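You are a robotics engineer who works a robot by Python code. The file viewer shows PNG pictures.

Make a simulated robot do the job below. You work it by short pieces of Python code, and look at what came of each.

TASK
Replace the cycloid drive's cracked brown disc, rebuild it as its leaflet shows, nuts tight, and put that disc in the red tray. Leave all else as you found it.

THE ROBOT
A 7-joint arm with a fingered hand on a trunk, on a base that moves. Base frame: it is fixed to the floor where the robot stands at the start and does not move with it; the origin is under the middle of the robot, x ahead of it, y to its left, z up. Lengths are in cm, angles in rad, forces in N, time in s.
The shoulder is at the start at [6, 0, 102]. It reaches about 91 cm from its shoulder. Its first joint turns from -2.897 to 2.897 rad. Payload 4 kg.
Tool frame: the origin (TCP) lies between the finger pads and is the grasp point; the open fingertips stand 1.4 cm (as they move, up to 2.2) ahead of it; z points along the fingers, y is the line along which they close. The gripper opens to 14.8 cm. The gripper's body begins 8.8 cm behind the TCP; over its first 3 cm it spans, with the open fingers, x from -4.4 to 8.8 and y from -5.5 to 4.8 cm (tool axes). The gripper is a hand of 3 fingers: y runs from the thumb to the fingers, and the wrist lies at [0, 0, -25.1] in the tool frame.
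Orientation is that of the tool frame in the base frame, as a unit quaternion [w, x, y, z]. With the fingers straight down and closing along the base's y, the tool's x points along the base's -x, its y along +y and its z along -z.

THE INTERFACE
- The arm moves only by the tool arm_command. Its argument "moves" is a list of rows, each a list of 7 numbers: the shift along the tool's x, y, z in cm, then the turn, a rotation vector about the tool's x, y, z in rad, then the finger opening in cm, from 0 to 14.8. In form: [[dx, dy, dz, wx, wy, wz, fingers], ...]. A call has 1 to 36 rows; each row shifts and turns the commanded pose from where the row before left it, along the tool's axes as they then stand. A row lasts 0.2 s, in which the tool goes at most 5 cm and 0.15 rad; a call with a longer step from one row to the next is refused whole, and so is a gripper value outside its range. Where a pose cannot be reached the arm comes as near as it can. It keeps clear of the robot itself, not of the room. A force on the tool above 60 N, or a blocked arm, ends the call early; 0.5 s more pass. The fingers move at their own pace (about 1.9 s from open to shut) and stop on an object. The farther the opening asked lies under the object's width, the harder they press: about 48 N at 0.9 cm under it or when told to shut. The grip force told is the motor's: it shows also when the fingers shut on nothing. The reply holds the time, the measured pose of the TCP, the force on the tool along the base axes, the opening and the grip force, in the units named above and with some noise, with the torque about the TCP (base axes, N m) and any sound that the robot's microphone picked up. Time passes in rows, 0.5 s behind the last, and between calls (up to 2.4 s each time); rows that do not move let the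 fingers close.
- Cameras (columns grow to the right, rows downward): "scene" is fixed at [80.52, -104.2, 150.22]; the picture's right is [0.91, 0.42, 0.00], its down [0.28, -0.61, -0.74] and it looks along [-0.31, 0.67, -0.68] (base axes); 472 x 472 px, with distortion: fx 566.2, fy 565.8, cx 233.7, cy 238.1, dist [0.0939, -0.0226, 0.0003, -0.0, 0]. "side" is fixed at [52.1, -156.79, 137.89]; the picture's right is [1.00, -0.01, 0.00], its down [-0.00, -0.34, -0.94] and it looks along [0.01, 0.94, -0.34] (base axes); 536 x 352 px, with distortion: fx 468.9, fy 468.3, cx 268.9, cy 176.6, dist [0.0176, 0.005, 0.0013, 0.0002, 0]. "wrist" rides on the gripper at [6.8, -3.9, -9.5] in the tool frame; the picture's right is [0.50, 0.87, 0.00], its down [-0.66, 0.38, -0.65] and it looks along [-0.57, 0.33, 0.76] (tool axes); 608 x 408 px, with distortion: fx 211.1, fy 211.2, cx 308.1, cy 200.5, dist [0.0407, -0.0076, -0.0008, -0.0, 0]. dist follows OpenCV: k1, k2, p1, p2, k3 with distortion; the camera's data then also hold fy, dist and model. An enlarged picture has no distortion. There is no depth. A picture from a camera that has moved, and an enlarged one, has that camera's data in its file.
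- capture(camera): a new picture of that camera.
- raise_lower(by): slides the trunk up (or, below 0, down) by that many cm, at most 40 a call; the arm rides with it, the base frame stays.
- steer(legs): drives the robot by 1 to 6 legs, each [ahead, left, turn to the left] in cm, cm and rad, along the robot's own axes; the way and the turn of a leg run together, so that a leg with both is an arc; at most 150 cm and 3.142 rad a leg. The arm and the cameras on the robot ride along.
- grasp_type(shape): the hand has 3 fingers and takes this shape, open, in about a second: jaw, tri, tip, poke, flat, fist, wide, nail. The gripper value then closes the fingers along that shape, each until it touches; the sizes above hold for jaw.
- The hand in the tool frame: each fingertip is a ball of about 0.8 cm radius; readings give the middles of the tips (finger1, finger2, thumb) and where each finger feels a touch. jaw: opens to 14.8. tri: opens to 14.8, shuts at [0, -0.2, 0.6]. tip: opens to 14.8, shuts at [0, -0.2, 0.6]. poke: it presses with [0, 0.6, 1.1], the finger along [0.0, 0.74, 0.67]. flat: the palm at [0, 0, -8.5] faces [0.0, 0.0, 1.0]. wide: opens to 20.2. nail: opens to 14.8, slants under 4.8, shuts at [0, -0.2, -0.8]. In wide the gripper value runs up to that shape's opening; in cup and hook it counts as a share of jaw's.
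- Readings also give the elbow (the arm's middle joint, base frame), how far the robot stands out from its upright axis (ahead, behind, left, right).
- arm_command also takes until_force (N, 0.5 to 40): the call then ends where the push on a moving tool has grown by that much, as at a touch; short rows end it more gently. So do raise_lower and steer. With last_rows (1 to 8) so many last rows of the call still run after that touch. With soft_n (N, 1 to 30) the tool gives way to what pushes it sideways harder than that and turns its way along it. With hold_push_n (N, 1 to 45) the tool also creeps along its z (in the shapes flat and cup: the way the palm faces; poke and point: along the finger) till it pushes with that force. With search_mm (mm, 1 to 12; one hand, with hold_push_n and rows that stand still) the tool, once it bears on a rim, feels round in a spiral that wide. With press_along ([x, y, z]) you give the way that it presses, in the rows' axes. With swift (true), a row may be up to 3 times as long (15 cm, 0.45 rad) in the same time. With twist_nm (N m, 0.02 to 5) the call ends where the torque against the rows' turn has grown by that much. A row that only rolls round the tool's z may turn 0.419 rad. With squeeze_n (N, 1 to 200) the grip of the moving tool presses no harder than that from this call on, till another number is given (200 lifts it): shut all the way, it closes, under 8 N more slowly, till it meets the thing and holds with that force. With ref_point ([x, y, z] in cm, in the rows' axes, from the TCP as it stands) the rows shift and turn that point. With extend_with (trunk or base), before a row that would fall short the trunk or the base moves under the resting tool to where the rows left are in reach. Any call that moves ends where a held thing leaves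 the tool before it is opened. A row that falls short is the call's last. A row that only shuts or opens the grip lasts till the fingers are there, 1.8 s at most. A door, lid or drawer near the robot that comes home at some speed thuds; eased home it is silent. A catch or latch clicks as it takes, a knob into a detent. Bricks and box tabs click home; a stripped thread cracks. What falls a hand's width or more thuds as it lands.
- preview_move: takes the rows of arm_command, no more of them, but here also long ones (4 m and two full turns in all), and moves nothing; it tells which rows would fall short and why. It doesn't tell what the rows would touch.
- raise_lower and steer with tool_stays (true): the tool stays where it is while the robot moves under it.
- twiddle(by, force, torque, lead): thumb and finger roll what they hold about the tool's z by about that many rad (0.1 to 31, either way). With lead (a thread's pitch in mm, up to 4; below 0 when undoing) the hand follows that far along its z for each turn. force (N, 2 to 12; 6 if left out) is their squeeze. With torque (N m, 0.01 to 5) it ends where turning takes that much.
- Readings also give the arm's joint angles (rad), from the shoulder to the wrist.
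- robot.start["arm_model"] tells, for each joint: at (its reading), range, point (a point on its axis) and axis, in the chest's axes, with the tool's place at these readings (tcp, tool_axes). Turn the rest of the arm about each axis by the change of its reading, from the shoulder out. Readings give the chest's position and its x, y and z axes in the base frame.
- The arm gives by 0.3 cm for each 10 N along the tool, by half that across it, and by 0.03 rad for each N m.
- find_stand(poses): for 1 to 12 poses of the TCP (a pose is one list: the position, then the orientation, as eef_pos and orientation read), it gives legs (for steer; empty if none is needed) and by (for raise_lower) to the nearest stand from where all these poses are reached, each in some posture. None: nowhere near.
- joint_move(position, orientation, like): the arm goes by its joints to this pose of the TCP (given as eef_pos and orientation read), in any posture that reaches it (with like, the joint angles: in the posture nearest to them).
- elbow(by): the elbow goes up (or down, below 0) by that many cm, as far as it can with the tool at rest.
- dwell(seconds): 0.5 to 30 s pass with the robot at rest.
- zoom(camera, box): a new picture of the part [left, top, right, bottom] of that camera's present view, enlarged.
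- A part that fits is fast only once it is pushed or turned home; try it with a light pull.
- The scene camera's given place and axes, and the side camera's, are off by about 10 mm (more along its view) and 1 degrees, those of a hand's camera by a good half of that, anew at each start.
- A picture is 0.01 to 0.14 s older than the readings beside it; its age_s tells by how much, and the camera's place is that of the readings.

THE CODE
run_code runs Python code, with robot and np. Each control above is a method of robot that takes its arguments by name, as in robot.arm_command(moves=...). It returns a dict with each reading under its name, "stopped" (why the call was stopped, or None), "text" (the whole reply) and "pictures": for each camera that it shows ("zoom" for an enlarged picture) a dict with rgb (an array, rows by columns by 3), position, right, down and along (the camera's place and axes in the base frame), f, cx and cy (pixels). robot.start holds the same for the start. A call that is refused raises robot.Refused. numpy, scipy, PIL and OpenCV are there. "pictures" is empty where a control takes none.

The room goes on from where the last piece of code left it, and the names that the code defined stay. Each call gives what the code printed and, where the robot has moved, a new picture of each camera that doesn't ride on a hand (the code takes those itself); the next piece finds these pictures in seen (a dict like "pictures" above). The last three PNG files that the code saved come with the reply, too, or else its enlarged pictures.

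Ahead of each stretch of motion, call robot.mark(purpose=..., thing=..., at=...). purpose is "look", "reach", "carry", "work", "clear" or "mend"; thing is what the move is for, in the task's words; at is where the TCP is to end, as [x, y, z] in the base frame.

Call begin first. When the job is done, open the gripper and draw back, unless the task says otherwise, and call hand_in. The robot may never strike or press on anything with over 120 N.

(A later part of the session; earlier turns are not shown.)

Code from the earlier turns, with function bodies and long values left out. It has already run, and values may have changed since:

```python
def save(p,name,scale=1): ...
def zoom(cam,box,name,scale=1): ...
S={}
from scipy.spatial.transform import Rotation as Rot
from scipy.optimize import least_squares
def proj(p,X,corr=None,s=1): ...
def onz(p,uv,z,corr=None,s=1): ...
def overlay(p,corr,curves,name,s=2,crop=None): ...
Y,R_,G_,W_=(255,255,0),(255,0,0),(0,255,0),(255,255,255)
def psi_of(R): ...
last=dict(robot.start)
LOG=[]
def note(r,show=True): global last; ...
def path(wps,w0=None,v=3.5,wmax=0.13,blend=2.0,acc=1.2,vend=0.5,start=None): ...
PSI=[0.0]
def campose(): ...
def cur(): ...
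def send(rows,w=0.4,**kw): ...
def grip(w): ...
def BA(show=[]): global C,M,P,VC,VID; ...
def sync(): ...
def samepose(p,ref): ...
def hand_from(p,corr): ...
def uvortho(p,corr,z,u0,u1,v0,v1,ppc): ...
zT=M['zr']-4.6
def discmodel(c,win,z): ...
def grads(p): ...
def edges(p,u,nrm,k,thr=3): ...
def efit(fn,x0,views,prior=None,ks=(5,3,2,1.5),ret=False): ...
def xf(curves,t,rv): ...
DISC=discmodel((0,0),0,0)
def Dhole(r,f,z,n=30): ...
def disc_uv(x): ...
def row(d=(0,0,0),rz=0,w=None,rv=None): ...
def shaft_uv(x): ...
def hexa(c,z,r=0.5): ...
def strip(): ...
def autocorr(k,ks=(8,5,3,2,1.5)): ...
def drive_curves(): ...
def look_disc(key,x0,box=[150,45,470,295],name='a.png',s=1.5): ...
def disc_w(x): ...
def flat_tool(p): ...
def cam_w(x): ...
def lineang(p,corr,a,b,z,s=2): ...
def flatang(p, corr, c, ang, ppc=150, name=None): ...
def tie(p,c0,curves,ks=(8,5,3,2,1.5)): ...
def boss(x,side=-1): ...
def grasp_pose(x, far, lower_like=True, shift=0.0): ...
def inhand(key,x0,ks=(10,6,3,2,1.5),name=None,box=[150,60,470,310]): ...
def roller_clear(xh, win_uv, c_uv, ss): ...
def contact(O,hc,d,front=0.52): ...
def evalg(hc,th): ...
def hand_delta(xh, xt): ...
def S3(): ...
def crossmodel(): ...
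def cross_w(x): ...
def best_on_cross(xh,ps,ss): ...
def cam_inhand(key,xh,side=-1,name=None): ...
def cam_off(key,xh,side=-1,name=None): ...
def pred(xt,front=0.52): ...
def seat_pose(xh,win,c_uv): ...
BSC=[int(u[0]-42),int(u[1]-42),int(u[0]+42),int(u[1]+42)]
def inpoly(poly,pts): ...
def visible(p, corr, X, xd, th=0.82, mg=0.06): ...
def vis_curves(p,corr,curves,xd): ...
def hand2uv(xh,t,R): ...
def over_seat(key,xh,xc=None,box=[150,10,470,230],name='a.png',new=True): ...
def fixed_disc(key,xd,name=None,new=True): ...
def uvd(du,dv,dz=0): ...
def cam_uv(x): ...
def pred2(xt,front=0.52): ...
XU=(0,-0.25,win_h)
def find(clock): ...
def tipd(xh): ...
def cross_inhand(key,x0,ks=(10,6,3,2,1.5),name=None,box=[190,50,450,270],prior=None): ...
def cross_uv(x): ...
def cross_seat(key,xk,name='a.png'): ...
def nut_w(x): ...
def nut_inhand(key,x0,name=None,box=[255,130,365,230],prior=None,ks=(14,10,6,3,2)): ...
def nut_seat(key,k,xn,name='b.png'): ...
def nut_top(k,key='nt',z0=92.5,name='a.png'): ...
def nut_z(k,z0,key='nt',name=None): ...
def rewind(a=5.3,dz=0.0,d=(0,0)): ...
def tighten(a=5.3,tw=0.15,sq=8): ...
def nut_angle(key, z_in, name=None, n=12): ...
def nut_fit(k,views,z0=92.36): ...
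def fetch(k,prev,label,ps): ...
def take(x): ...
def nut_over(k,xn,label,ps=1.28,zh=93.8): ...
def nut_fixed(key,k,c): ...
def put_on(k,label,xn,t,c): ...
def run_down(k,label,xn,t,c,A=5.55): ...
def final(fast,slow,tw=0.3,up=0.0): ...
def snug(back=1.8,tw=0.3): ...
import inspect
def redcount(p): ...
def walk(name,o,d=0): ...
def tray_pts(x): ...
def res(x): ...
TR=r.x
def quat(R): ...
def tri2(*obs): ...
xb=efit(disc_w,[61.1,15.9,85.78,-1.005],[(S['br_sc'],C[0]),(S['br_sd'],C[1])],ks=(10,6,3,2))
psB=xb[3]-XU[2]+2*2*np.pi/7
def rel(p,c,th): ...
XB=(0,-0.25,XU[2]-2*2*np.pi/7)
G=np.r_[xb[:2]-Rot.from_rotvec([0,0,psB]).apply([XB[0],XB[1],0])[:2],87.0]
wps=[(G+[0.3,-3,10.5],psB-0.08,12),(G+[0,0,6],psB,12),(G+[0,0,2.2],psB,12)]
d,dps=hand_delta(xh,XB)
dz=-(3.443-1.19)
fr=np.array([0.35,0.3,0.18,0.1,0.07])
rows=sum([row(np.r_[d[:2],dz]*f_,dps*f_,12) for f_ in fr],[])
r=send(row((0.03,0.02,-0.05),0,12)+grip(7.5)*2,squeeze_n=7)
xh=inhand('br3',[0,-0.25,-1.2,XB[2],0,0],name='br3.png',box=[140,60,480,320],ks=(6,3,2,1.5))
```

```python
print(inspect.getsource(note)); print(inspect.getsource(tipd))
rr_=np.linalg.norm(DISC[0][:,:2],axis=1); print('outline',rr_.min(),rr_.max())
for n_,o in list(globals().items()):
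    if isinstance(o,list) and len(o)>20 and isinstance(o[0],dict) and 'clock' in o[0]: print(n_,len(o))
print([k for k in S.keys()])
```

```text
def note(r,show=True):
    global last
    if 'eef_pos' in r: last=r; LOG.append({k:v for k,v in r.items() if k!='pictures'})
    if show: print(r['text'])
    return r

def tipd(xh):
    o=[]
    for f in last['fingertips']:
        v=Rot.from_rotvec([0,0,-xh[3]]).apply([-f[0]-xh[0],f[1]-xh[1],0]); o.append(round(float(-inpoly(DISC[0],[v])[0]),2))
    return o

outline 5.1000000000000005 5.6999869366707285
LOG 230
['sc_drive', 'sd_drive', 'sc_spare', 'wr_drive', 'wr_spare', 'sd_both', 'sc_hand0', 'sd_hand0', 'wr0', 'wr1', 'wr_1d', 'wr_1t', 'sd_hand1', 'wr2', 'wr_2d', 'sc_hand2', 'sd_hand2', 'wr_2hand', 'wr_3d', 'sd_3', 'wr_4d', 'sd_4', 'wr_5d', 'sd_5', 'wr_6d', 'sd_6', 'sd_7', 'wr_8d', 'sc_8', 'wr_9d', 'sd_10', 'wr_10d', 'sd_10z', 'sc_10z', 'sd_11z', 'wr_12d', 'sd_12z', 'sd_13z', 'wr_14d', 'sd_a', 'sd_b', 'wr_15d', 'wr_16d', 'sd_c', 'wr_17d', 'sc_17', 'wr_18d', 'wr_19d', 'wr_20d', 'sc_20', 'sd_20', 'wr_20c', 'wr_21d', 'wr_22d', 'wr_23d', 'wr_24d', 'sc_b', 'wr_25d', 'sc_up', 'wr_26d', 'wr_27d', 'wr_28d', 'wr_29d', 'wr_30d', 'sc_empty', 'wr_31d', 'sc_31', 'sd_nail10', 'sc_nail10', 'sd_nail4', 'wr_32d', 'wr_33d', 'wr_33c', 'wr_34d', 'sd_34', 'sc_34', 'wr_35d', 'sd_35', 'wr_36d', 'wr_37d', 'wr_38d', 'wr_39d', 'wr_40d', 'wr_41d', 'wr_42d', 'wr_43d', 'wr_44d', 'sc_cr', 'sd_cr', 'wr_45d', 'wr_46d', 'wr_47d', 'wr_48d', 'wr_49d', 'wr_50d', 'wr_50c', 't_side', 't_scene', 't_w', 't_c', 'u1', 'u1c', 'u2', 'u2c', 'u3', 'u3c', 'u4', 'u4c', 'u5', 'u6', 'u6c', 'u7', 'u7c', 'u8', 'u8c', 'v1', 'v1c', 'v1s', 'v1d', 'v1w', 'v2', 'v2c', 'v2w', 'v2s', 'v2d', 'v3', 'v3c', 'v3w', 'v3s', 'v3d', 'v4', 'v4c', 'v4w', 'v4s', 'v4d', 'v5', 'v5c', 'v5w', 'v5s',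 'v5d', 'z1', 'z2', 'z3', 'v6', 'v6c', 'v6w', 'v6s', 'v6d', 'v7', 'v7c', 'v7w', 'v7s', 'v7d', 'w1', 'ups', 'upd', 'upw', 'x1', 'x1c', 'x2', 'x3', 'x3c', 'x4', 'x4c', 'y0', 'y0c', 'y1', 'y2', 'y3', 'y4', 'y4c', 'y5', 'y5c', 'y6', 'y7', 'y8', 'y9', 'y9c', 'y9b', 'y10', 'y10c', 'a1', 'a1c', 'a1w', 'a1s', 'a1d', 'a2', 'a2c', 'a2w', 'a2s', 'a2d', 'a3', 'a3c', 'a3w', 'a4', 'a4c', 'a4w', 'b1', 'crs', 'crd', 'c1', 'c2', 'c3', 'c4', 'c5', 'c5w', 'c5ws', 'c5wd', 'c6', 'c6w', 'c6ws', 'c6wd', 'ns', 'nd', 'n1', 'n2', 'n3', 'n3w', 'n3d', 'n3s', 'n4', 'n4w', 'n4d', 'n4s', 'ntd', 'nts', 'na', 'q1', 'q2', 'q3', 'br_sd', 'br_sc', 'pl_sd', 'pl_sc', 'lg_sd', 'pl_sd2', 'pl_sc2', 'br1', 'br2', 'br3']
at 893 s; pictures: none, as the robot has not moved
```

```python
print('now',tipd(xh))
for i,r_ in enumerate(LOG):
    if r_.get('width',0)>7 and r_['eef_pos'][2]<90.5 and r_.get('gripper_force',0)>1.5 and abs(r_['eef_pos'][1]+21.3)>6:
        print(i,r_['clock'],r_['shape'],r_['eef_pos'],'F',r_.get('mean force',r_['force']),'w',r_['width'],'gf',r_['gripper_force'],'tips',r_['fingertips'],'touch',r_.get('touch'))
```

```text
now [-0.23, -0.19, -0.22]
59 449.4 tip [57.26, 0.13, 86.81] F [0.27, 0.07, -1.29] w 10.44 gf 7.3 tips [[4.78, 2.77, 0.6], [-5.71, 3.21, 0.71], [-0.01, -5.94, 0.61]] touch [[4.3, 2.52, 0.62], [-5.48, 2.99, 0.55], [-0.17, -5.25, 0.61]]
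60 451.1 tip [57.42, 0.1, 86.55] F [-0.9, -0.7, 0.3] w 10.45 gf 7.9 tips [[4.78, 2.77, 0.6], [-5.78, 3.24, 0.5], [-0.01, -5.94, 0.61]] touch [[4.36, 2.57, 0.86], [-5.27, 3.06, 0.66], [-0.2, -5.26, 0.64]]
72 477.4 tip [61.51, 14.85, 87.17] F [0.0, -0.5, -1.8] w 10.38 gf 13.8 tips [[5.97, 3.4, 0.64], [-4.55, 2.64, 0.64], [-0.01, -5.7, 0.58]] touch [[5.55, 3.07, 0.57], [-4.18, 2.45, 0.53], [0.1, -5.17, 0.53]]
73 479.6 tip [61.61, 14.79, 86.57] F [0.4, 0.2, -1.9] w 10.35 gf 13.6 tips [[5.97, 3.4, 0.64], [-4.72, 2.63, 0.6], [-0.01, -5.7, 0.58]] touch [[5.46, 3.13, 0.6], [-4.21, 2.41, 0.6], [0.1, -5.21, 0.58]]
91 509.5 jaw [46.94, 6.75, 86.4] F [0.45, 0.19, 2.86] w 10.47 gf 2.5 tips [[5.75, 3.18, 0.55], [-4.69, 2.59, 0.57], [-0.02, -5.91, 0.57]] touch [[5.38, 3.15, 0.78], [-4.7, 2.62, 1.25], [0.03, -5.38, 0.57]]
92 511.1 jaw [46.93, 6.75, 86.35] F [0.83, -0.3, 14.21] w 10.13 gf 3.1 tips [[5.62, 3.22, 0.63], [-4.5, 2.5, 0.47], [0.06, -5.93, 0.59]] touch [[5.7, 3.27, 1.18], [-4.63, 2.46, 1.16], [-0.17, -6.28, 1.12]]
95 516.7 jaw [47.12, 5.79, 86.47] F [0.75, 1.81, 11.01] w 11.03 gf 3.4 tips [[6.58, 3.74, 0.72], [-4.68, 2.64, 0.61], [0.02, -5.67, 0.67]] touch [[5.94, 3.67, 0.9], [-4.69, 2.79, 1.45], [0.1, -6.1, 1.42]]
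96 517.7 jaw [47.1, 5.8, 86.45] F [0.24, 0.62, 10.94] w 9.96 gf 14.8 tips [[6.2, 3.43, 0.71], [-4.28, 2.3, 0.53], [0.04, -5.09, 0.57]] touch [[5.95, 3.44, 0.82], [-3.97, 2.43, 0.9], [0.17, -4.85, 0.76]]
97 519.8 jaw [47.21, 5.79, 86.88] F [0.13, -0.03, -1.64] w 9.57 gf 14.9 tips [[6.2, 3.43, 0.71], [-4.08, 2.06, 0.67], [0.05, -5.1, 0.55]] touch [[5.91, 3.36, 0.66], [-3.95, 2.46, 1.35], [0.11, -4.64, 0.54]]
98 523.0 jaw [44.86, -8.66, 87.74] F [0.4, -0.3, -1.0] w 9.47 gf 15.2 tips [[6.35, 3.57, 0.64], [-3.96, 2.35, 0.63], [0.04, -4.95, 0.59]] touch [[5.96, 3.42, 0.78], [-4.0, 2.72, 1.39], [0.11, -4.47, 0.6]]
99 524.1 jaw [45.14, -8.7, 87.68] F [0.8, 0.2, -1.7] w 9.47 gf 15.0 tips [[6.22, 3.61, 0.72], [-4.13, 2.31, 0.62], [0.04, -4.95, 0.59]] touch [[5.96, 3.55, 0.73], [-3.94, 2.63, 1.38], [0.11, -4.47, 0.6]]
100 525.8 jaw [44.93, -8.52, 87.39] F [-1.2, 0.06, 5.57] w 10.17 gf 6.3 tips [[6.16, 3.52, 0.67], [-4.17, 2.42, 0.52], [0.03, -5.25, 0.64]] touch [[5.98, 3.43, 0.66], [-3.97, 2.44, 1.05], [0.04, -4.64, 0.75]]
101 527.1 jaw [44.99, -8.55, 87.47] F [-0.3, -0.9, 0.0] w 10.42 gf 2.9 tips [[6.32, 3.47, 0.67], [-4.47, 2.42, 0.62], [-0.01, -5.33, 0.64]] touch [[5.91, 3.45, 0.58], [-3.9, 2.22, 0.77], [0.11, -4.58, 0.69]]
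103 532.4 jaw [44.9, -8.46, 86.8] F [0.22, 0.15, 0.96] w 10.16 gf 3.3 tips [[5.86, 3.48, 0.59], [-4.27, 2.41, 0.64], [0.02, -5.53, 0.58]] touch [[5.6, 3.41, 0.55], [-4.07, 2.31, 0.62], [0.09, -5.22, 0.59]]
104 533.7 jaw [44.89, -8.47, 86.77] F [0.45, 0.02, 1.09] w 9.12 gf 10.0 tips [[5.61, 3.52, 0.48], [-3.76, 2.01, 0.45], [0.0, -5.17, 0.61]] touch [[5.45, 3.44, 0.59], [-3.51, 1.75, 0.48], [0.09, -4.93, 0.69]]
105 535.0 jaw [44.89, -8.38, 88.25] F [0.4, -0.5, -1.2] w 8.95 gf 9.8 tips [[5.69, 3.54, 0.62], [-3.67, 1.85, 0.49], [0.0, -5.17, 0.61]] touch [[5.55, 3.45, 0.61], [-3.43, 1.86, 0.51], [0.13, -5.02, 0.6]]
106 536.3 jaw [45.62, -8.24, 86.78] F [0.6, -0.3, -1.8] w 8.95 gf 9.7 tips [[5.69, 3.54, 0.62], [-3.67, 1.85, 0.49], [0.0, -5.17, 0.61]] touch [[5.51, 3.37, 0.61], [-3.5, 1.76, 0.55], [0.1, -4.99, 0.65]]
107 537.7 jaw [45.61, -8.01, 86.82] F [0.3, 0.4, -0.8] w 8.95 gf 9.7 tips [[5.69, 3.54, 0.62], [-3.67, 1.85, 0.49], [0.0, -5.17, 0.61]] touch [[5.49, 3.25, 0.61], [-3.45, 1.77, 0.49], [0.06, -4.94, 0.64]]
108 538.9 jaw [45.64, -7.86, 86.64] F [0.0, -0.1, -0.3] w 8.89 gf 10.3 tips [[5.64, 3.51, 0.62], [-3.35, 1.9, 0.44], [0.0, -5.17, 0.61]] touch [[5.4, 3.4, 0.6], [-3.33, 1.74, 0.44], [0.04, -5.01, 0.63]]
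109 540.0 jaw [45.71, -7.74, 86.72] F [0.0, -0.6, 0.8] w 8.85 gf 10.2 tips [[5.3, 3.6, 0.58], [-3.31, 1.99, 0.47], [0.0, -5.25, 0.6]] touch [[5.36, 3.37, 0.59], [-3.13, 1.77, 0.45], [-0.04, -5.12, 0.51]]
113 546.5 tip [45.18, -9.13, 86.93] F [-0.16, -0.19, 0.23] w 10.46 gf 11.8 tips [[5.88, 3.38, 0.71], [-4.3, 2.41, 0.5], [-0.07, -5.59, 0.7]] touch [[5.76, 3.12, 0.75], [-4.0, 2.36, 0.52], [0.21, -5.09, 0.71]]
114 548.0 tip [45.21, -8.89, 86.86] F [-0.1, 0.5, 0.5] w 9.31 gf 11.8 tips [[5.55, 3.3, 0.73], [-3.67, 1.9, 0.43], [0.03, -5.39, 0.55]] touch [[5.51, 3.27, 0.72], [-3.45, 1.79, 0.52], [0.14, -5.22, 0.61]]
125 567.1 tip [58.15, -0.37, 86.45] F [0.0, -0.2, 1.9] w 10.63 gf 7.2 tips [[5.06, 2.98, 0.61], [-5.21, 2.99, 0.52], [-0.02, -6.1, 0.53]] touch [[5.18, 2.91, 1.35], [-5.34, 3.11, 1.42], None]
126 568.2 tip [58.06, -0.26, 86.86] F [1.2, 2.1, 12.5] w 8.94 gf 8.0 tips [[4.42, 2.73, 0.54], [-4.71, 2.5, 0.58], [-0.01, -5.3, 0.63]] touch [[4.38, 2.76, 1.17], [-4.84, 2.74, 1.45], [-0.06, -5.41, 1.12]]
129 574.8 tip [58.11, -0.5, 86.42] F [-0.05, 0.46, 10.28] w 10.59 gf 10.2 tips [[5.36, 3.15, 0.56], [-5.28, 3.0, 0.6], [0.01, -5.96, 0.61]] touch [[5.55, 3.02, 1.23], [-5.51, 3.12, 1.3], [0.34, -6.27, 1.21]]
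130 576.1 tip [58.09, -0.55, 86.73] F [-0.12, 0.45, 17.9] w 8.96 gf 1.7 tips [[4.7, 2.57, 0.51], [-4.6, 2.53, 0.5], [-0.05, -5.41, 0.58]] touch [[4.71, 2.68, 1.12], [-4.69, 2.62, 1.2], [0.01, -5.34, 0.98]]
134 583.4 tip [58.87, -0.28, 86.49] F [-0.07, 0.58, 2.18] w 10.23 gf 2.7 tips [[4.89, 2.75, 0.68], [-5.09, 2.86, 0.61], [-0.01, -6.1, 0.57]] touch [[4.97, 2.78, 0.9], [-5.04, 2.76, 0.92], [0.0, -5.53, 0.69]]
135 584.9 tip [58.84, -0.2, 87.07] F [0.41, 0.31, 1.17] w 9.3 gf 2.7 tips [[4.47, 2.6, 0.69], [-4.66, 2.71, 0.58], [0.03, -5.5, 0.58]] touch [[4.63, 2.8, 1.5], [-4.82, 2.79, 1.48], [0.01, -5.49, 1.23]]
136 587.3 tip [58.82, -0.21, 87.47] F [0.33, -0.53, -1.23] w 8.96 gf 9.3 tips [[4.55, 2.52, 0.61], [-4.68, 2.57, 0.58], [0.03, -5.36, 0.61]] touch [[4.48, 2.6, 1.41], [-4.88, 2.48, 1.53], [-0.28, -5.76, 1.4]]
137 588.4 tip [58.94, -0.24, 87.16] F [-0.15, 0.24, 0.03] w 8.96 gf 9.4 tips [[4.55, 2.52, 0.61], [-4.68, 2.57, 0.58], [0.03, -5.36, 0.61]] touch [[4.52, 2.59, 1.54], [-4.88, 2.52, 1.51], [-0.33, -5.62, 1.41]]
138 590.6 tip [58.93, -0.25, 88.31] F [-0.23, -0.13, -0.55] w 8.96 gf 8.6 tips [[4.41, 2.5, 0.63], [-4.68, 2.57, 0.58], [0.03, -5.36, 0.61]] touch [[4.52, 2.66, 1.47], [-4.83, 2.48, 1.42], [-0.33, -5.8, 1.32]]
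229 893.2 tip [61.42, 15.89, 87.12] F [1.04, 0.8, 4.97] w 9.14 gf 6.7 tips [[4.41, 2.42, 0.65], [-4.68, 2.5, 0.68], [0.06, -5.45, 0.63]] touch [[4.53, 2.69, 1.45], [-4.6, 2.72, 1.36], [0.41, -5.82, 1.37]]
at 893 s; pictures: none, as the robot has not moved
```

```python
keep=last
for key,i in (('y8',135),('y9',136),('y9b',137),('y10',138)):
    try:
        last=LOG[i]; x_=inhand(key,[0,-0.4,-1.25,XU[2],0,0],ks=(10,6,3,2,1.5)); print(key,tipd(x_),np.round(S[key]['position'],2))
    except Exception as e: print(key,e)
last=keep
S['br3d']=zoom('side',[262,134,310,166],'br3d.png',2)
S['br3s']=zoom('scene',[345,62,415,122],'br3s.png',2)
save(S['y10'],'y10.png',1.5)
```

```text
efit n=688/828 med=0.25 [ 0.141 -0.335 -1.193  2.001  0.004 -0.001]
   top edge in tool z at f1,f2,thumb [1.19 1.17 1.21] s [5.17 5.39 5.5 ]
y8 [-0.15, -0.23, 0.06] [51.93 -3.39 96.4 ]
   efit n=676/828 med=0.23 [ 0.157 -0.556 -1.244  2.003  0.005 -0.   ]
   top edge in tool z at f1,f2,thumb [1.23 1.23 1.27] s [5.2  5.34 5.36]
y9 [-0.02, -0.19, -0.3] [51.88 -3.4  97.15]
   efit n=681/828 med=0.23 [ 0.157 -0.556 -1.243  2.003  0.005 -0.   ]
   top edge in tool z at f1,f2,thumb [1.23 1.23 1.27] s [5.2  5.34 5.36]
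y9b [-0.02, -0.19, -0.3] [51.88 -3.4  97.15]
   efit n=662/828 med=0.21 [ 0.169 -0.56  -1.246  2.005  0.005  0.   ]
   top edge in tool z at f1,f2,thumb [1.23 1.23 1.27] s [5.07 5.34 5.36]
y10 [-0.14, -0.19, -0.3] [51.72 -2.72 97.8 ]
at 893 s; pictures: br3d.png, br3s.png, y10.png
```

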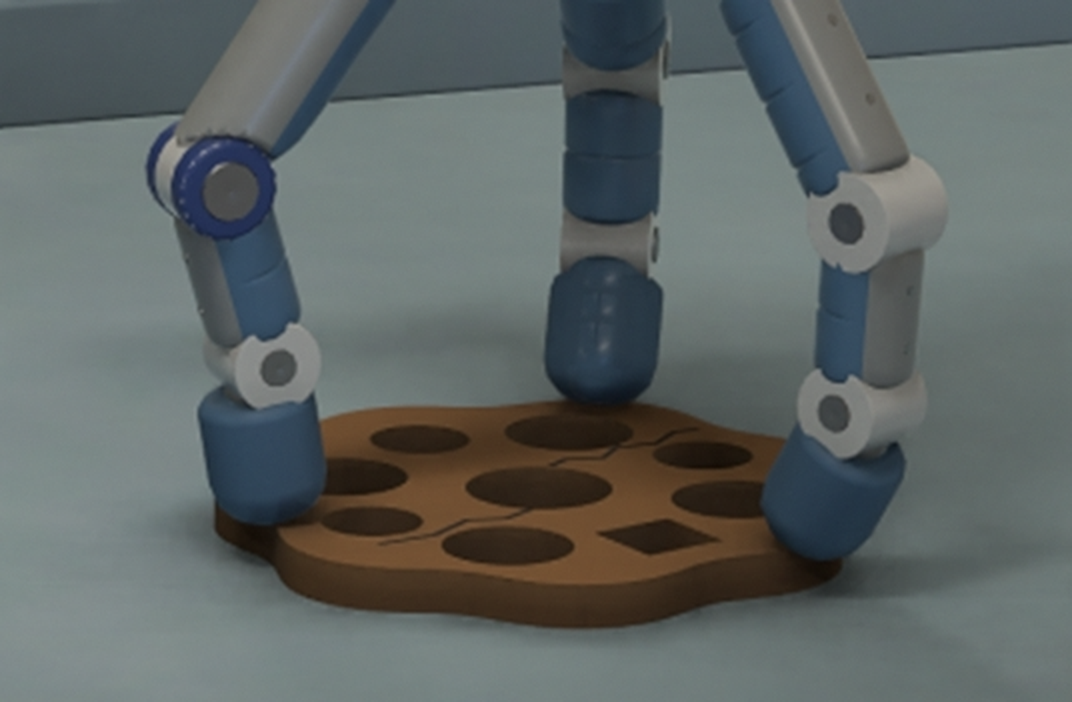

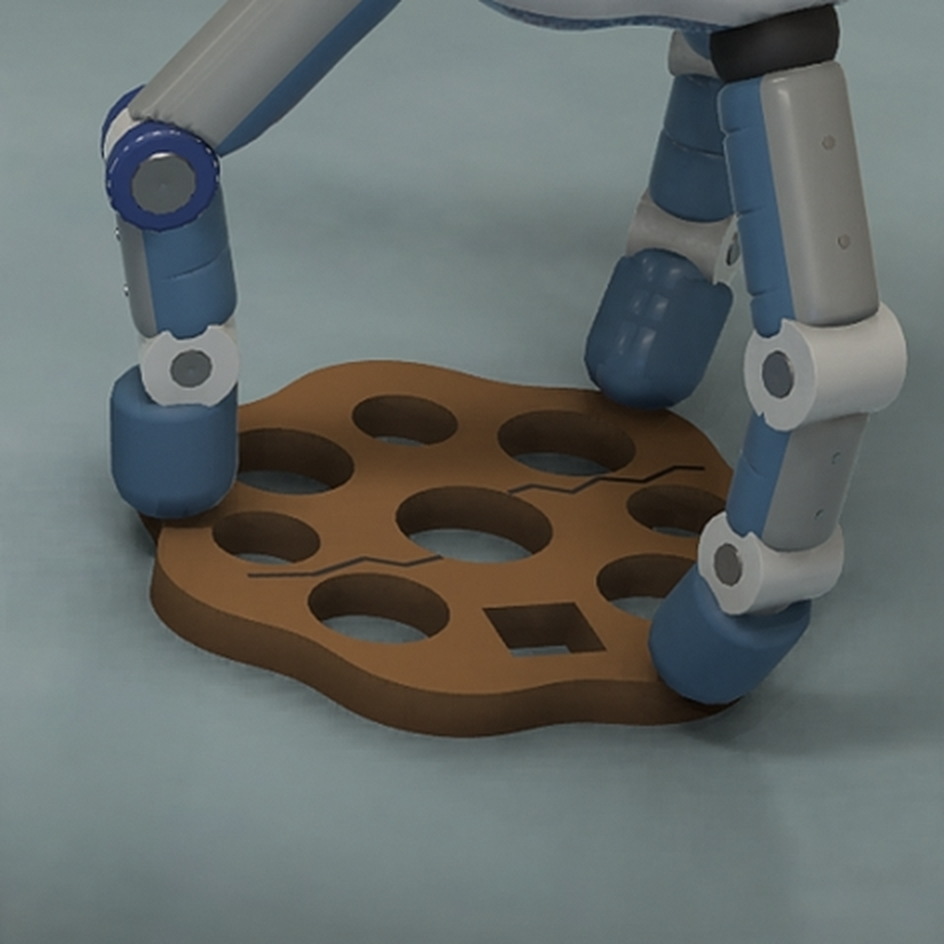

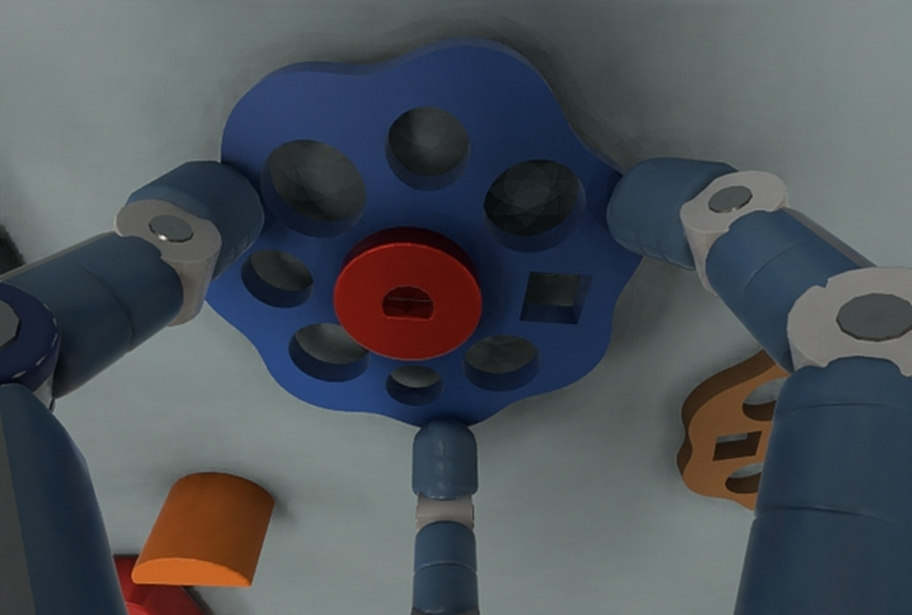

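```python
robot.mark(purpose="carry",thing="cracked brown disc",at=[92.6,-13.7,87.3])
rows=sum([row((0,0,z_),0,7.5) for z_ in (0.06,0.08,0.1,0.12,0.12,0.1)],[])+grip(7.5)*2
r=send(rows,squeeze_n=8)
xh=inhand('br4',xh,name='br4.png',box=[140,60,480,320],ks=(10,6,3,2,1.5)); print(tipd(xh))
S['br4d']=zoom('side',[262,134,310,166],'br4d.png',2)
```

```text
t 894.9 pos [61.41, 15.95, 87.61] psi -1.227 tilt [-0.     0.003] F [-0.06, 0.32, -1.04] T [0.0, 0.0, -0.02] w 9.07 gf 7.6 q7 1.384 elbow [62.48, -13.71, 125.84] stopped None
    {'fingertips': [[4.41, 2.42, 0.65], [-4.68, 2.5, 0.68], [0.06, -5.45, 0.63]], 'touch': [[4.47, 2.69, 1.49], [-4.74, 2.82, 1.5], [0.51, -5.9, 1.42]]}
    cmd [61.398 16.002 87.586] read-cmd [ 0.012 -0.052  0.024] cam-cmd [-0.119  0.008  0.022] rot [0.002 0.001 0.003] [-0.001  0.002 -0.001]
   efit n=745/828 med=0.22 [ 0.15  -0.571 -1.362  0.241 -0.004 -0.001]
   top edge in tool z at f1,f2,thumb [1.38 1.37 1.34] s [5.03 5.31 5.45]
[-0.22, -0.18, -0.24]
at 895 s; pictures: scene, side, t.png, br4.png, br4d.png
```

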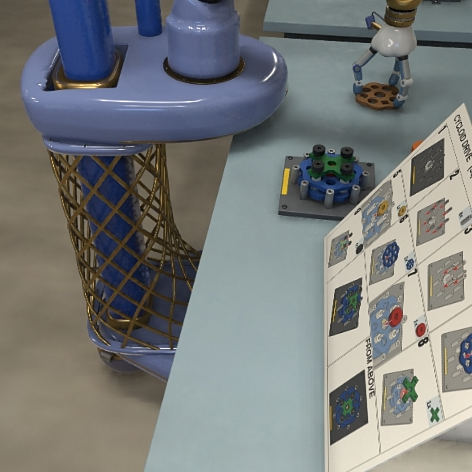

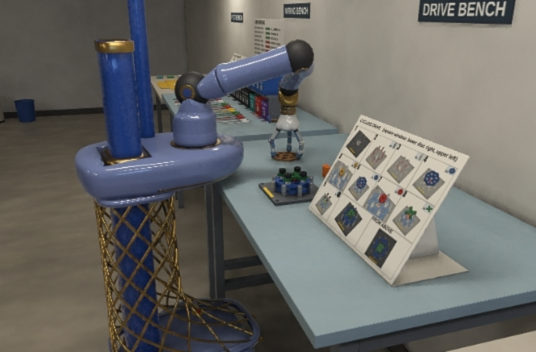

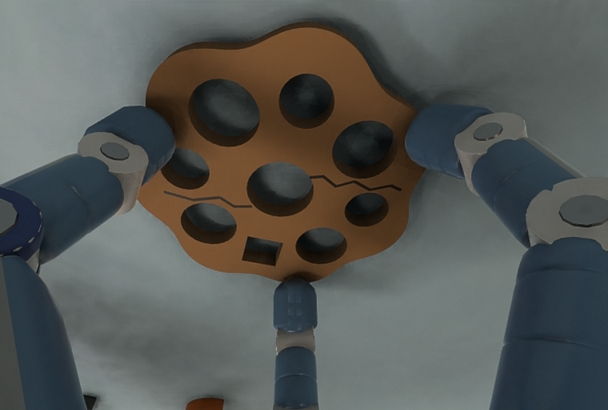

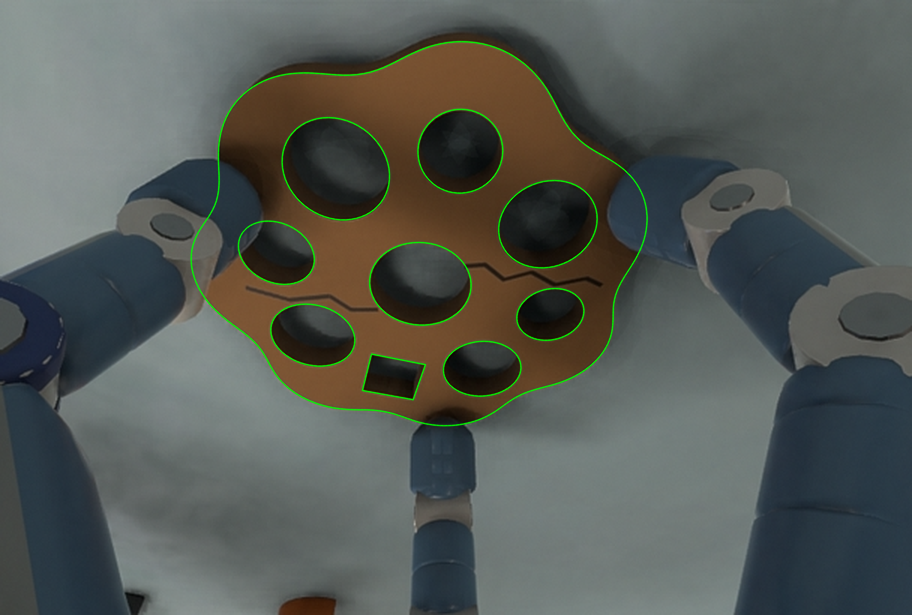

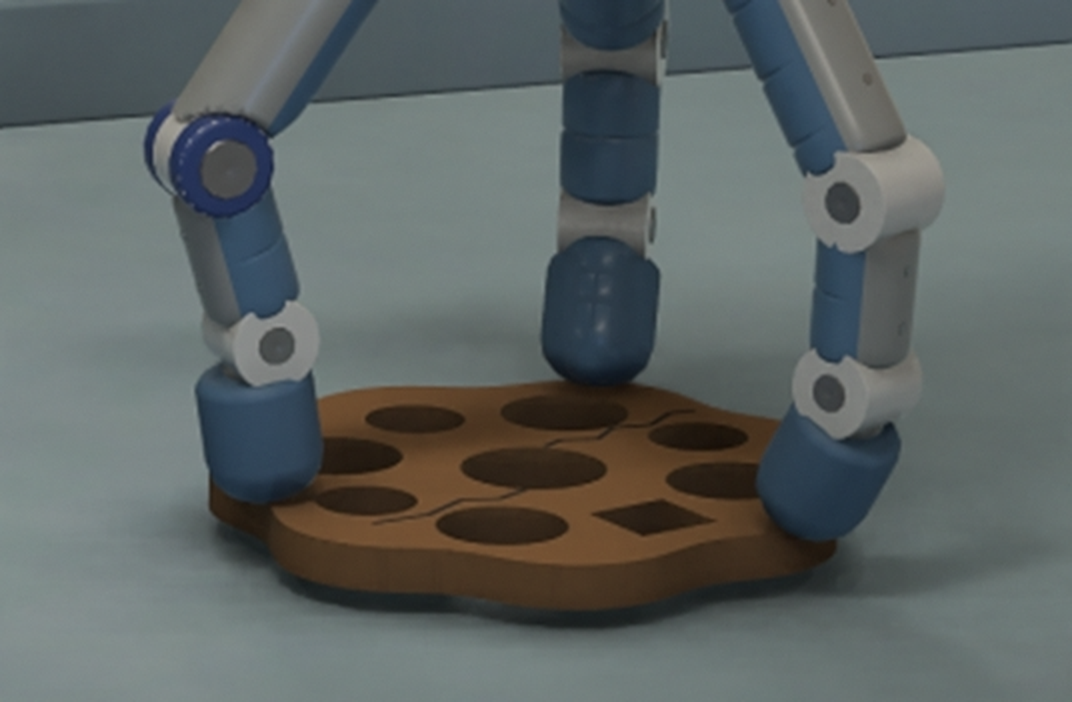

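```python
ps=PSI[0]; p0=cur()[0]
wps=[(p0+[3.5,-1.7,3.4],ps,7.5),([83.5,5,92.0],ps,7.5),([92.7,-13.5,91.6],ps,7.5)]
rows,K=path(wps,v=1.9,acc=0.3,vend=0.25,blend=8); print(len(rows))
pv=robot.preview_move(moves=rows)['text']; print(pv)
assert pv.startswith('every row') and len(rows)<=36
r=send(rows); print(r['joint angles'],r['chest position'])
xh=inhand('br5',xh,box=[140,60,480,320],ks=(6,3,2,1.5))
S['tr1']=robot.capture(camera='wrist')['pictures']['wrist']
def tray_curves(x):
    f=tray_pts(x); o=[]
    for z in (0,x[5]):
        cs=[f(-1,-1,z),f(-1,1,z),f(1,1,z),f(1,-1,z),f(-1,-1,z)]
        o.append(np.vstack([np.linspace(a,b,20) for a,b in zip(cs[:-1],cs[1:])]))
    return o
overlay(S['tr1'],C[2],[(c_,G_) for c_ in tray_curves(TR)],'tr1.png',2.5)
```

```text
32
every row is in reach
fingertips at the last pose, as now bent (base frame): [[93.5, -8.6, 91.0], [96.5, -17.3, 91.0], [87.5, -15.5, 91.0]]
t 901.6 pos [92.82, -13.63, 91.62] psi -1.235 tilt [-0.001 -0.004] F [-0.5, 0.8, -1.4] T [0.0, 0.0, 0.02] w 9.05 gf 8.1 q7 0.049 elbow [61.72, -22.32, 121.32] stopped None
    {'fingertips': [[4.41, 2.42, 0.65], [-4.68, 2.5, 0.68], [0.06, -5.45, 0.63]], 'touch': [[4.47, 2.77, 1.51], [-4.69, 2.83, 1.5], [0.51, -5.8, 1.38]]}
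    cmd [ 92.7 -13.5  91.6] read-cmd [ 0.12 -0.13  0.02] cam-cmd [-0.093 -0.119 -0.021] rot [-0.004  0.001 -0.006] [-0.005 -0.    -0.005]
[-2.243, -1.346, -1.995, 0.927, -1.136, 1.384, 0.049] [25.01, -13.57, 115.16]
   efit n=705/828 med=0.24 [ 0.132 -0.578 -1.375  0.235 -0.003  0.001]
   top edge in tool z at f1,f2,thumb [1.38 1.39 1.36] s [5.03 5.31 5.45]
at 902 s; pictures: scene, side, t.png, tr1.png
```

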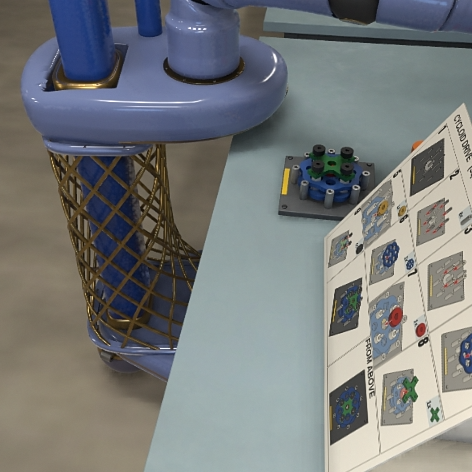

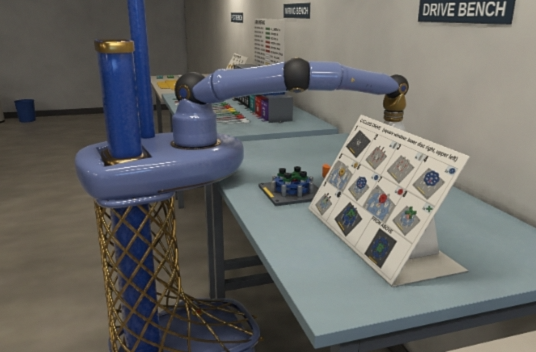

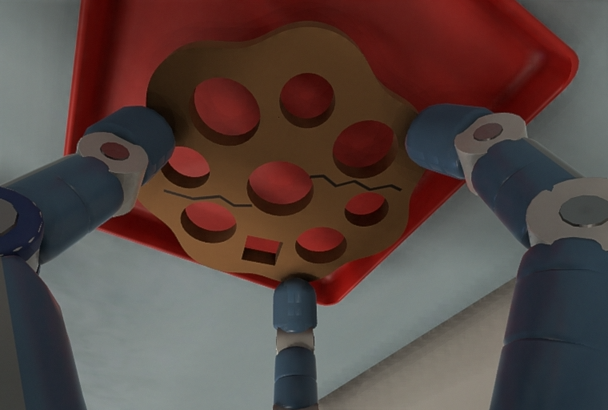

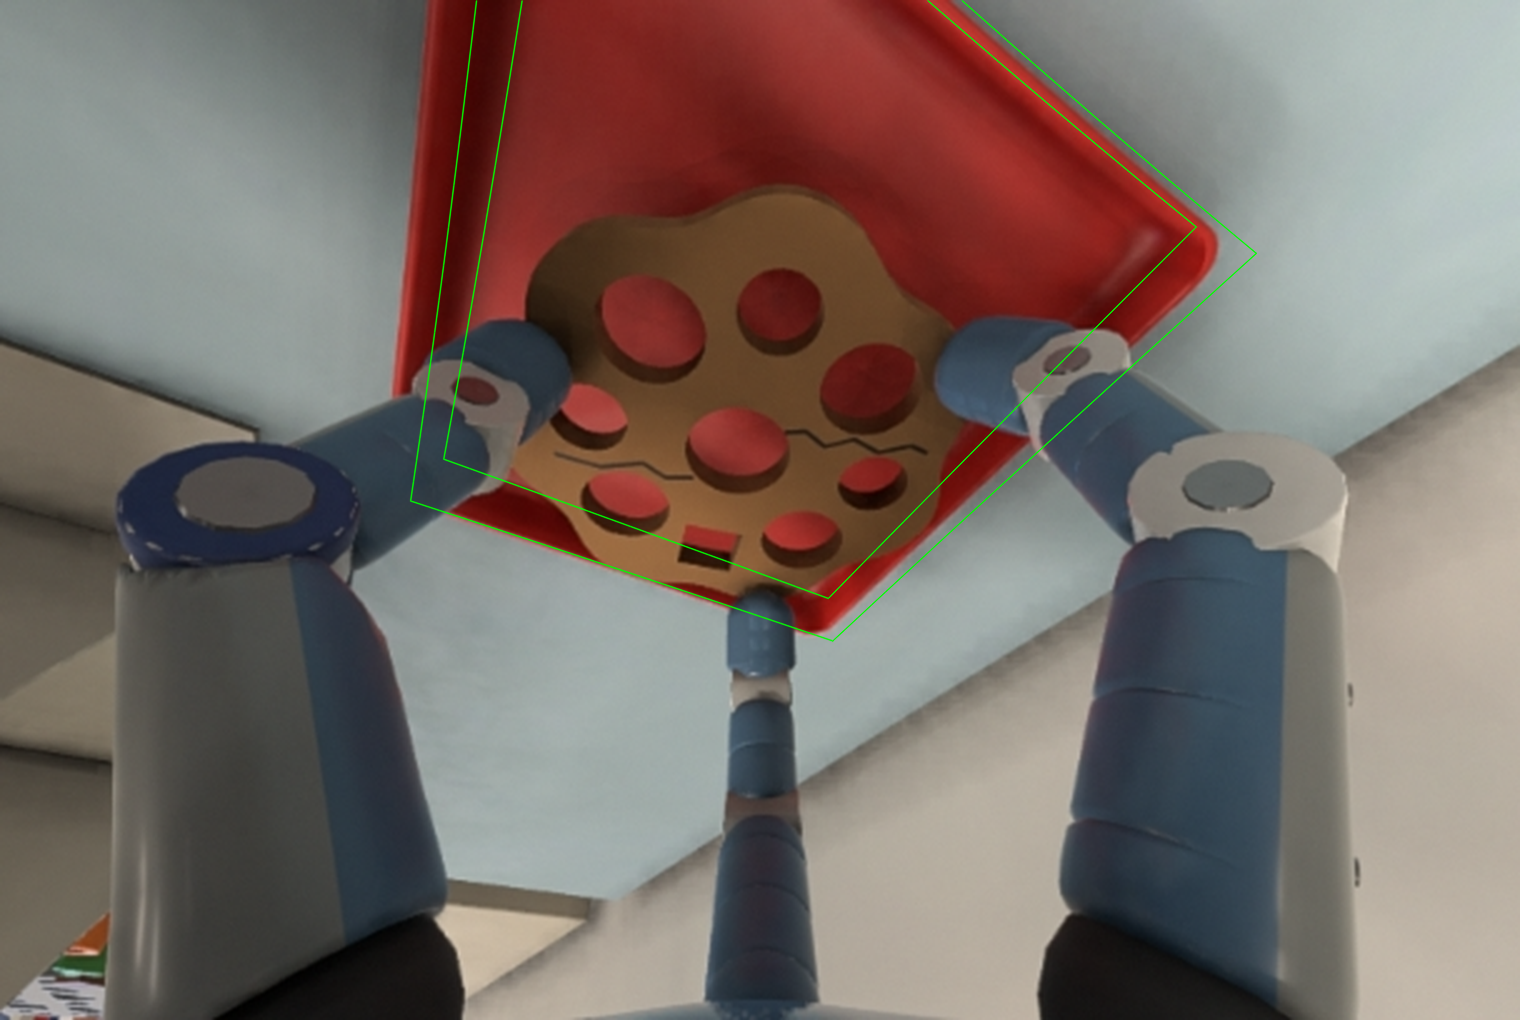

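```python
LN=[((428,5),0,-1),((395,380),0,-1),((950,5),1,1),((1195,210),1,1),((1205,282),0,1),((1030,440),0,1),((845,610),0,1),((460,516),1,-1),((720,605),1,-1)]
def res2(x):
    o=list(res(x)*0.04); c,s=np.cos(x[2]),np.sin(x[2])
    for uv,ax,sg in LN:
        X=onz(S['tr1'],uv,zT+x[5],C[2],2.5)[:2]-x[:2]; q=np.array([c*X[0]+s*X[1],-s*X[0]+c*X[1]])
        o.append((q[ax]*sg-x[3+ax]/2)*5)
    return np.array(o)
r_=least_squares(res2,TR); TR2=r_.x; print(TR2,np.round(r_.fun,2))
pc,Rc=campose(); ps=psi_of(Rc); dc=pc[:2]+Rot.from_rotvec([0,0,ps]).apply([xh[0],xh[1],0])[:2]; print('tcp',pc,'disc centre',dc)
overlay(S['tr1'],C[2],[(c_,G_) for c_ in tray_curves(TR2)],'tr1.png',2.5)
```

```text
[ 91.895 -13.858   0.334  16.611  17.666   2.625] [ 0.06 -0.18  0.04 -0.12  0.12 -0.08 -0.01 -0.09 -0.01 -0.03 -0.04  0.03  0.13 -0.13  0.09 -0.26  0.05 -0.03 -0.37 -0.24  0.02  0.2   0.3  -0.22 -0.42  0.35  0.24 -0.   -0.24 -0.08  0.04]
tcp [ 92.607 -13.619  91.579] disc centre [ 92.105 -13.935]
at 902 s; pictures: tr1.png
```

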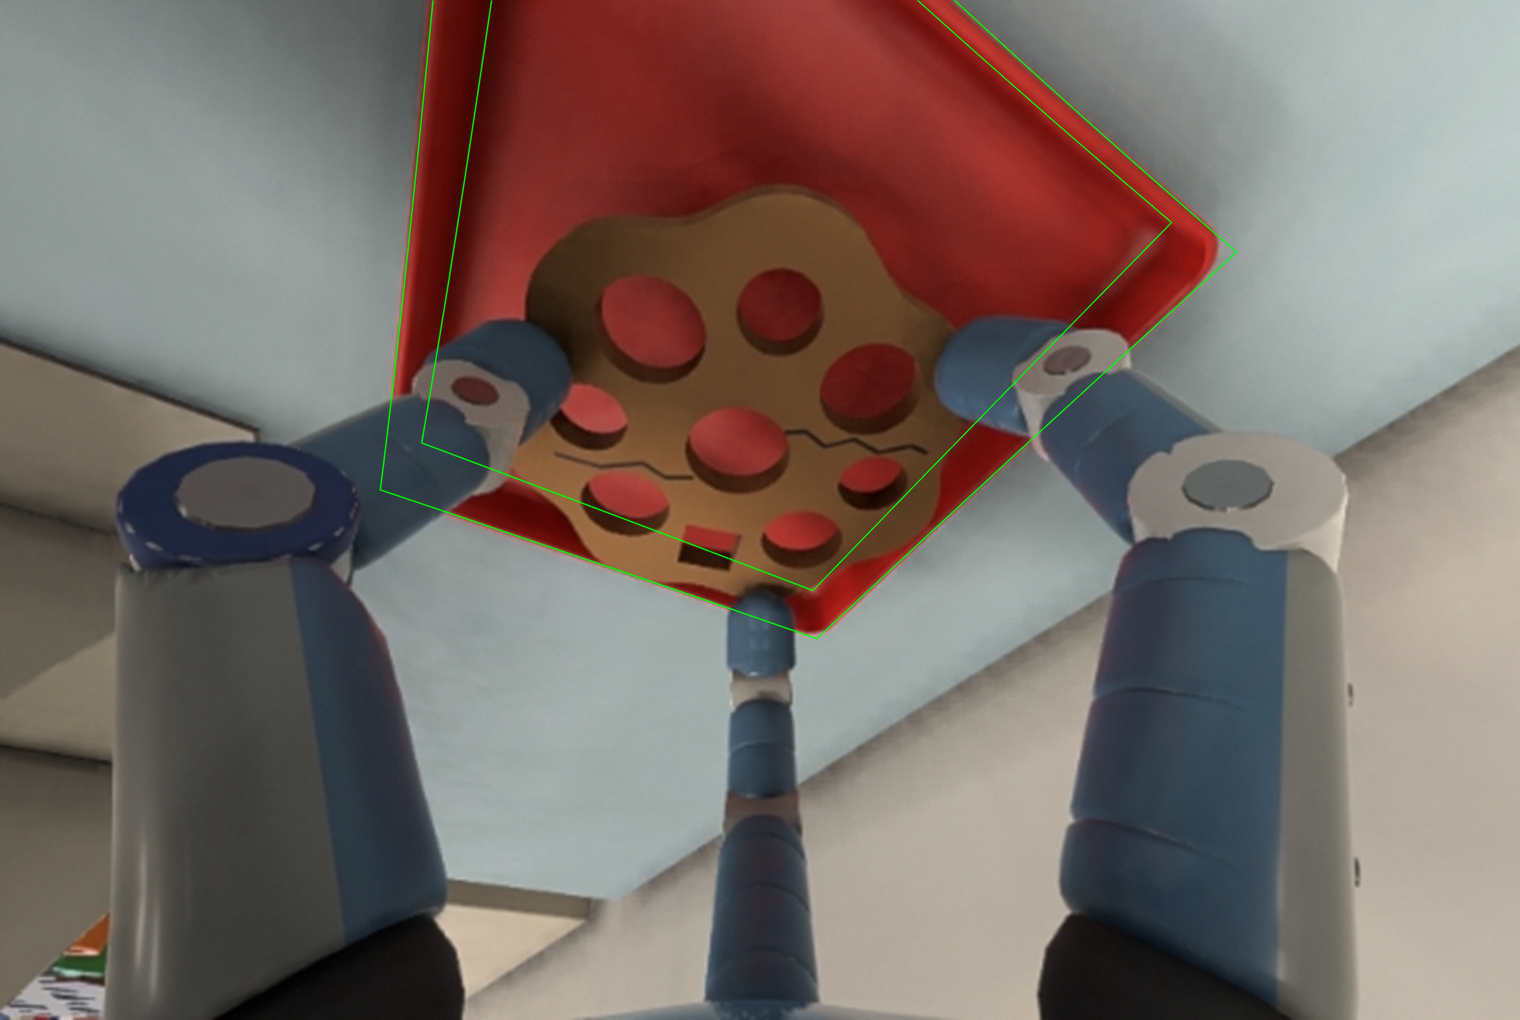

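```python
robot.mark(purpose="carry",thing="cracked brown disc",at=[92.25,-13.65,87.5])
st_=[0.25,0.45,0.5,0.5,0.5,0.45,0.35,0.25,0.18]+[0.12]*11
rows=[]
for i,s_ in enumerate(st_):
    k_=s_/3.0 if i<7 else 0
    rows+=row((-0.45*k_,-0.05*k_,-s_),0,7.5)
print(sum(st_))
r=send(rows,until_force=2.2); print(r['chest position'])
xh=inhand('br6',xh,box=[140,60,480,320],ks=(6,3,2,1.5))
S['tr2']=robot.capture(camera='wrist')['pictures']['wrist']; save(S['tr2'],'tr2.png',2)
```

```text
4.75
t 905.3 pos [92.23, -13.72, 87.69] psi -1.235 tilt [ 0.    -0.003] F [0.3, 0.5, 1.0] T [0.08, -0.03, 0.01] w 9.05 gf 8.0 q7 0.058 elbow [62.08, -22.77, 120.13] stopped stopped in row 16: the force on the tool changed by as much as was asked; the commanded pose now lies on the row's line, as far along as the tool got
    {'fingertips': [[4.41, 2.42, 0.65], [-4.68, 2.5, 0.68], [0.06, -5.45, 0.63]], 'touch': [[4.52, 2.7, 1.51], [-4.66, 2.74, 1.52], [0.5, -5.9, 1.4]]}
    cam tcp [ 92.144 -13.753  87.569]
[25.0, -13.57, 115.13]
   efit n=736/828 med=0.26 [ 0.123 -0.584 -1.361  0.235 -0.003  0.002]
   top edge in tool z at f1,f2,thumb [1.36 1.38 1.35] s [5.03 5.31 5.45]
at 905 s; pictures: scene, side, t.png, tr2.png
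```

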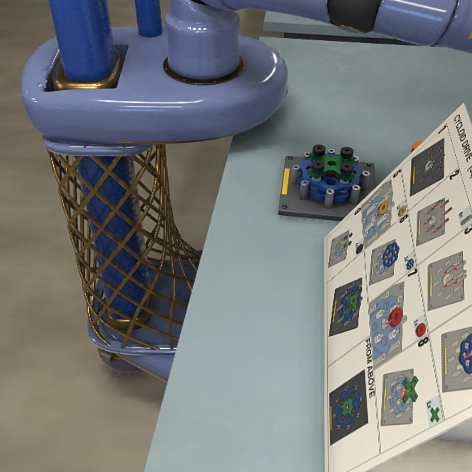

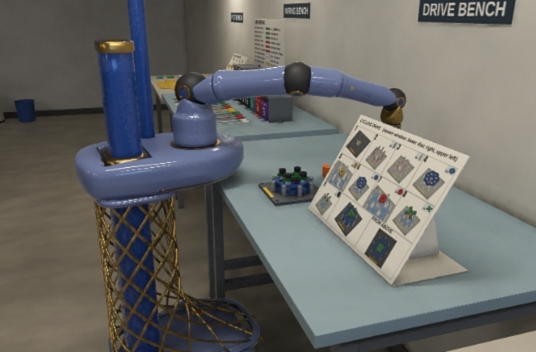

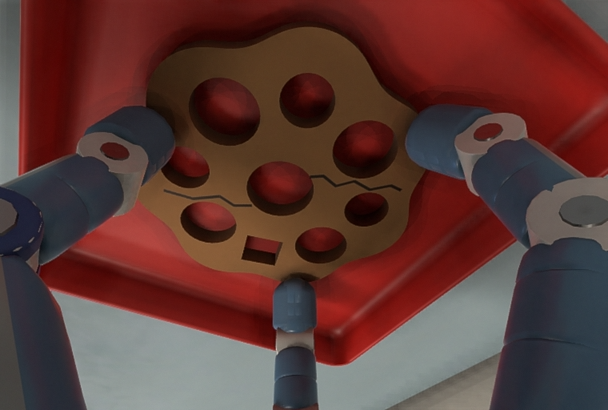

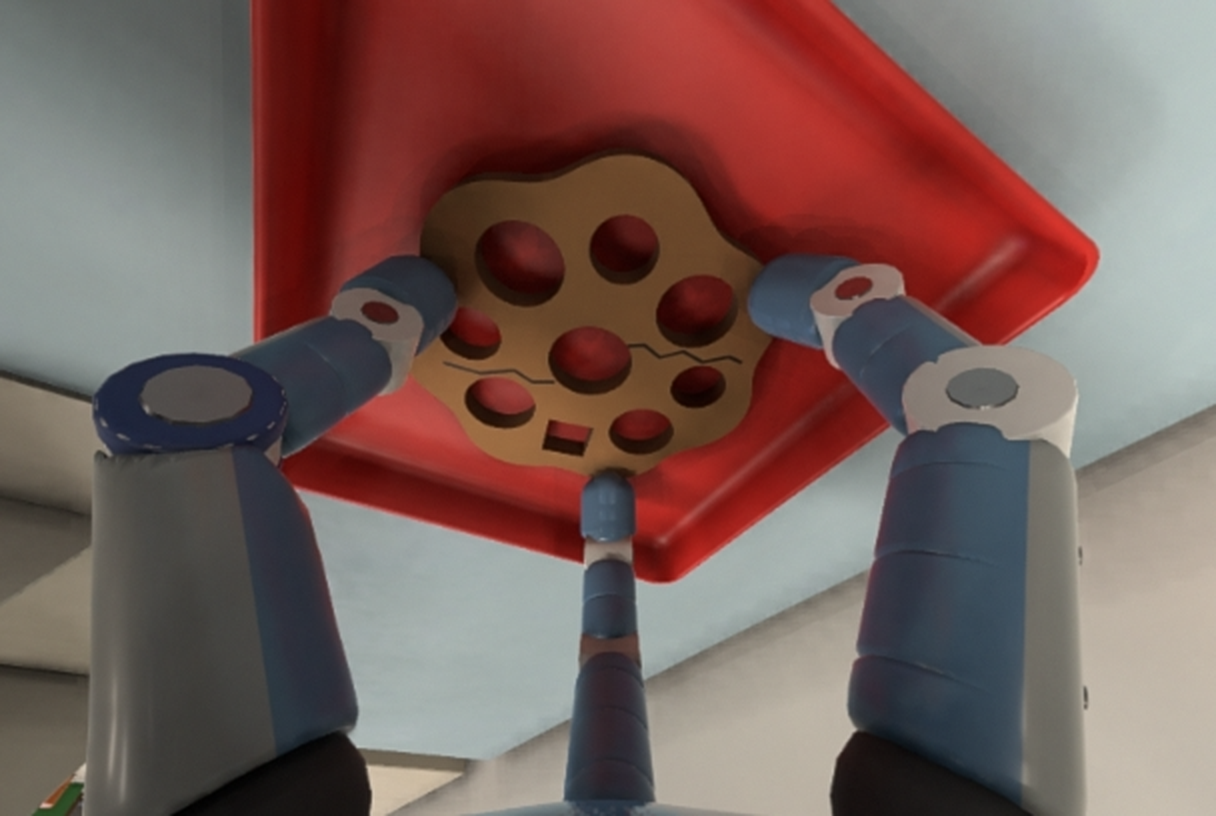

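```python
ps=PSI[0]; p0=cur()[0]; END=[77.0,-6.0,103.0]
robot.mark(purpose="clear",thing="cracked brown disc",at=END)
rows,K=path([(p0+[0,0,6.5],ps,10.2),(END,ps,10.2)],w0=10.2,v=3.2,acc=0.6,vend=0.5,blend=3)
z=0
for r_ in rows:
    z+=-r_[2]; r_[6]=10.2 if z<4.5 else 14.8
rows=grip(10.2)*2+rows+grip(14.8)
pv=robot.preview_move(moves=rows)['text']; print(len(rows),pv); assert pv.startswith('every row')
r=send(rows); print(r['text'])
S['fin_w']=robot.capture(camera='wrist')['pictures']['wrist']; save(S['fin_w'],'fin_w.png',2)
u=proj(S['fin_w'],[91.9,-13.9,86],C[2])[0]
S['fin_t']=zoom('wrist',[int(u[0])-90,int(u[1])-65,int(u[0])+90,int(u[1])+65],'fin_t.png',1.5)
S['q1']=zoom('scene',BSC,'q1.png',2)
```

```text
17 every row is in reach
fingertips at the last pose, as now bent (base frame): [[77.9, -1.0, 102.4], [80.9, -9.6, 102.3], [71.9, -7.8, 102.3]]
t 909.5 pos [76.95, -6.1, 102.96] psi -1.235 tilt [-0.     0.003] F [-0.4, -0.4, 0.2] T [-0.01, 0.03, 0.04] w 14.77 gf 0.1 q7 0.456 elbow [52.74, -26.41, 135.19] stopped None
    {'fingertips': [[7.09, 4.07, 0.54], [-6.99, 4.18, 0.58], [0.01, -8.2, 0.61]]}
    cmd [ 77.  -6. 103.] read-cmd [-0.05 -0.1  -0.04] cam-cmd [ 0.119  0.011 -0.168] rot [0.003 0.    0.001] [-0.001  0.     0.   ]
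clock: 909.5
eef_pos: [76.95, -6.1, 102.96]
orientation: [-0.001, 0.579, 0.815, 0.001]
force: [-0.4, -0.4, 0.2]
torque: [-0.01, 0.03, 0.04]
width: 14.77
gripper_force: 0.1
shape: tip
fingertips: [[7.09, 4.07, 0.54], [-6.99, 4.18, 0.58], [0.01, -8.2, 0.61]]
joint angles: [-1.958, -0.901, -1.829, 1.719, -0.913, 1.276, 0.456]
elbow: [52.74, -26.41, 135.19]
joints allow a turn about the tool's z of: [2.967, -3.665]
trunk travel left (down, up): [-58.7, 0.3]
robot x, y, heading: [25.08, -13.72, 0.444]
stands out: [56.3, 34.1, 31.0, 31.5]
chest position: [24.99, -13.57, 115.13]
chest axes: [[0.9022, 0.4314, 0.0], [-0.4314, 0.9022, 0.0], [0.0, 0.0, 1.0]]
at 909 s; pictures: scene, side, fin_w.png, fin_t.png, q1.png
```

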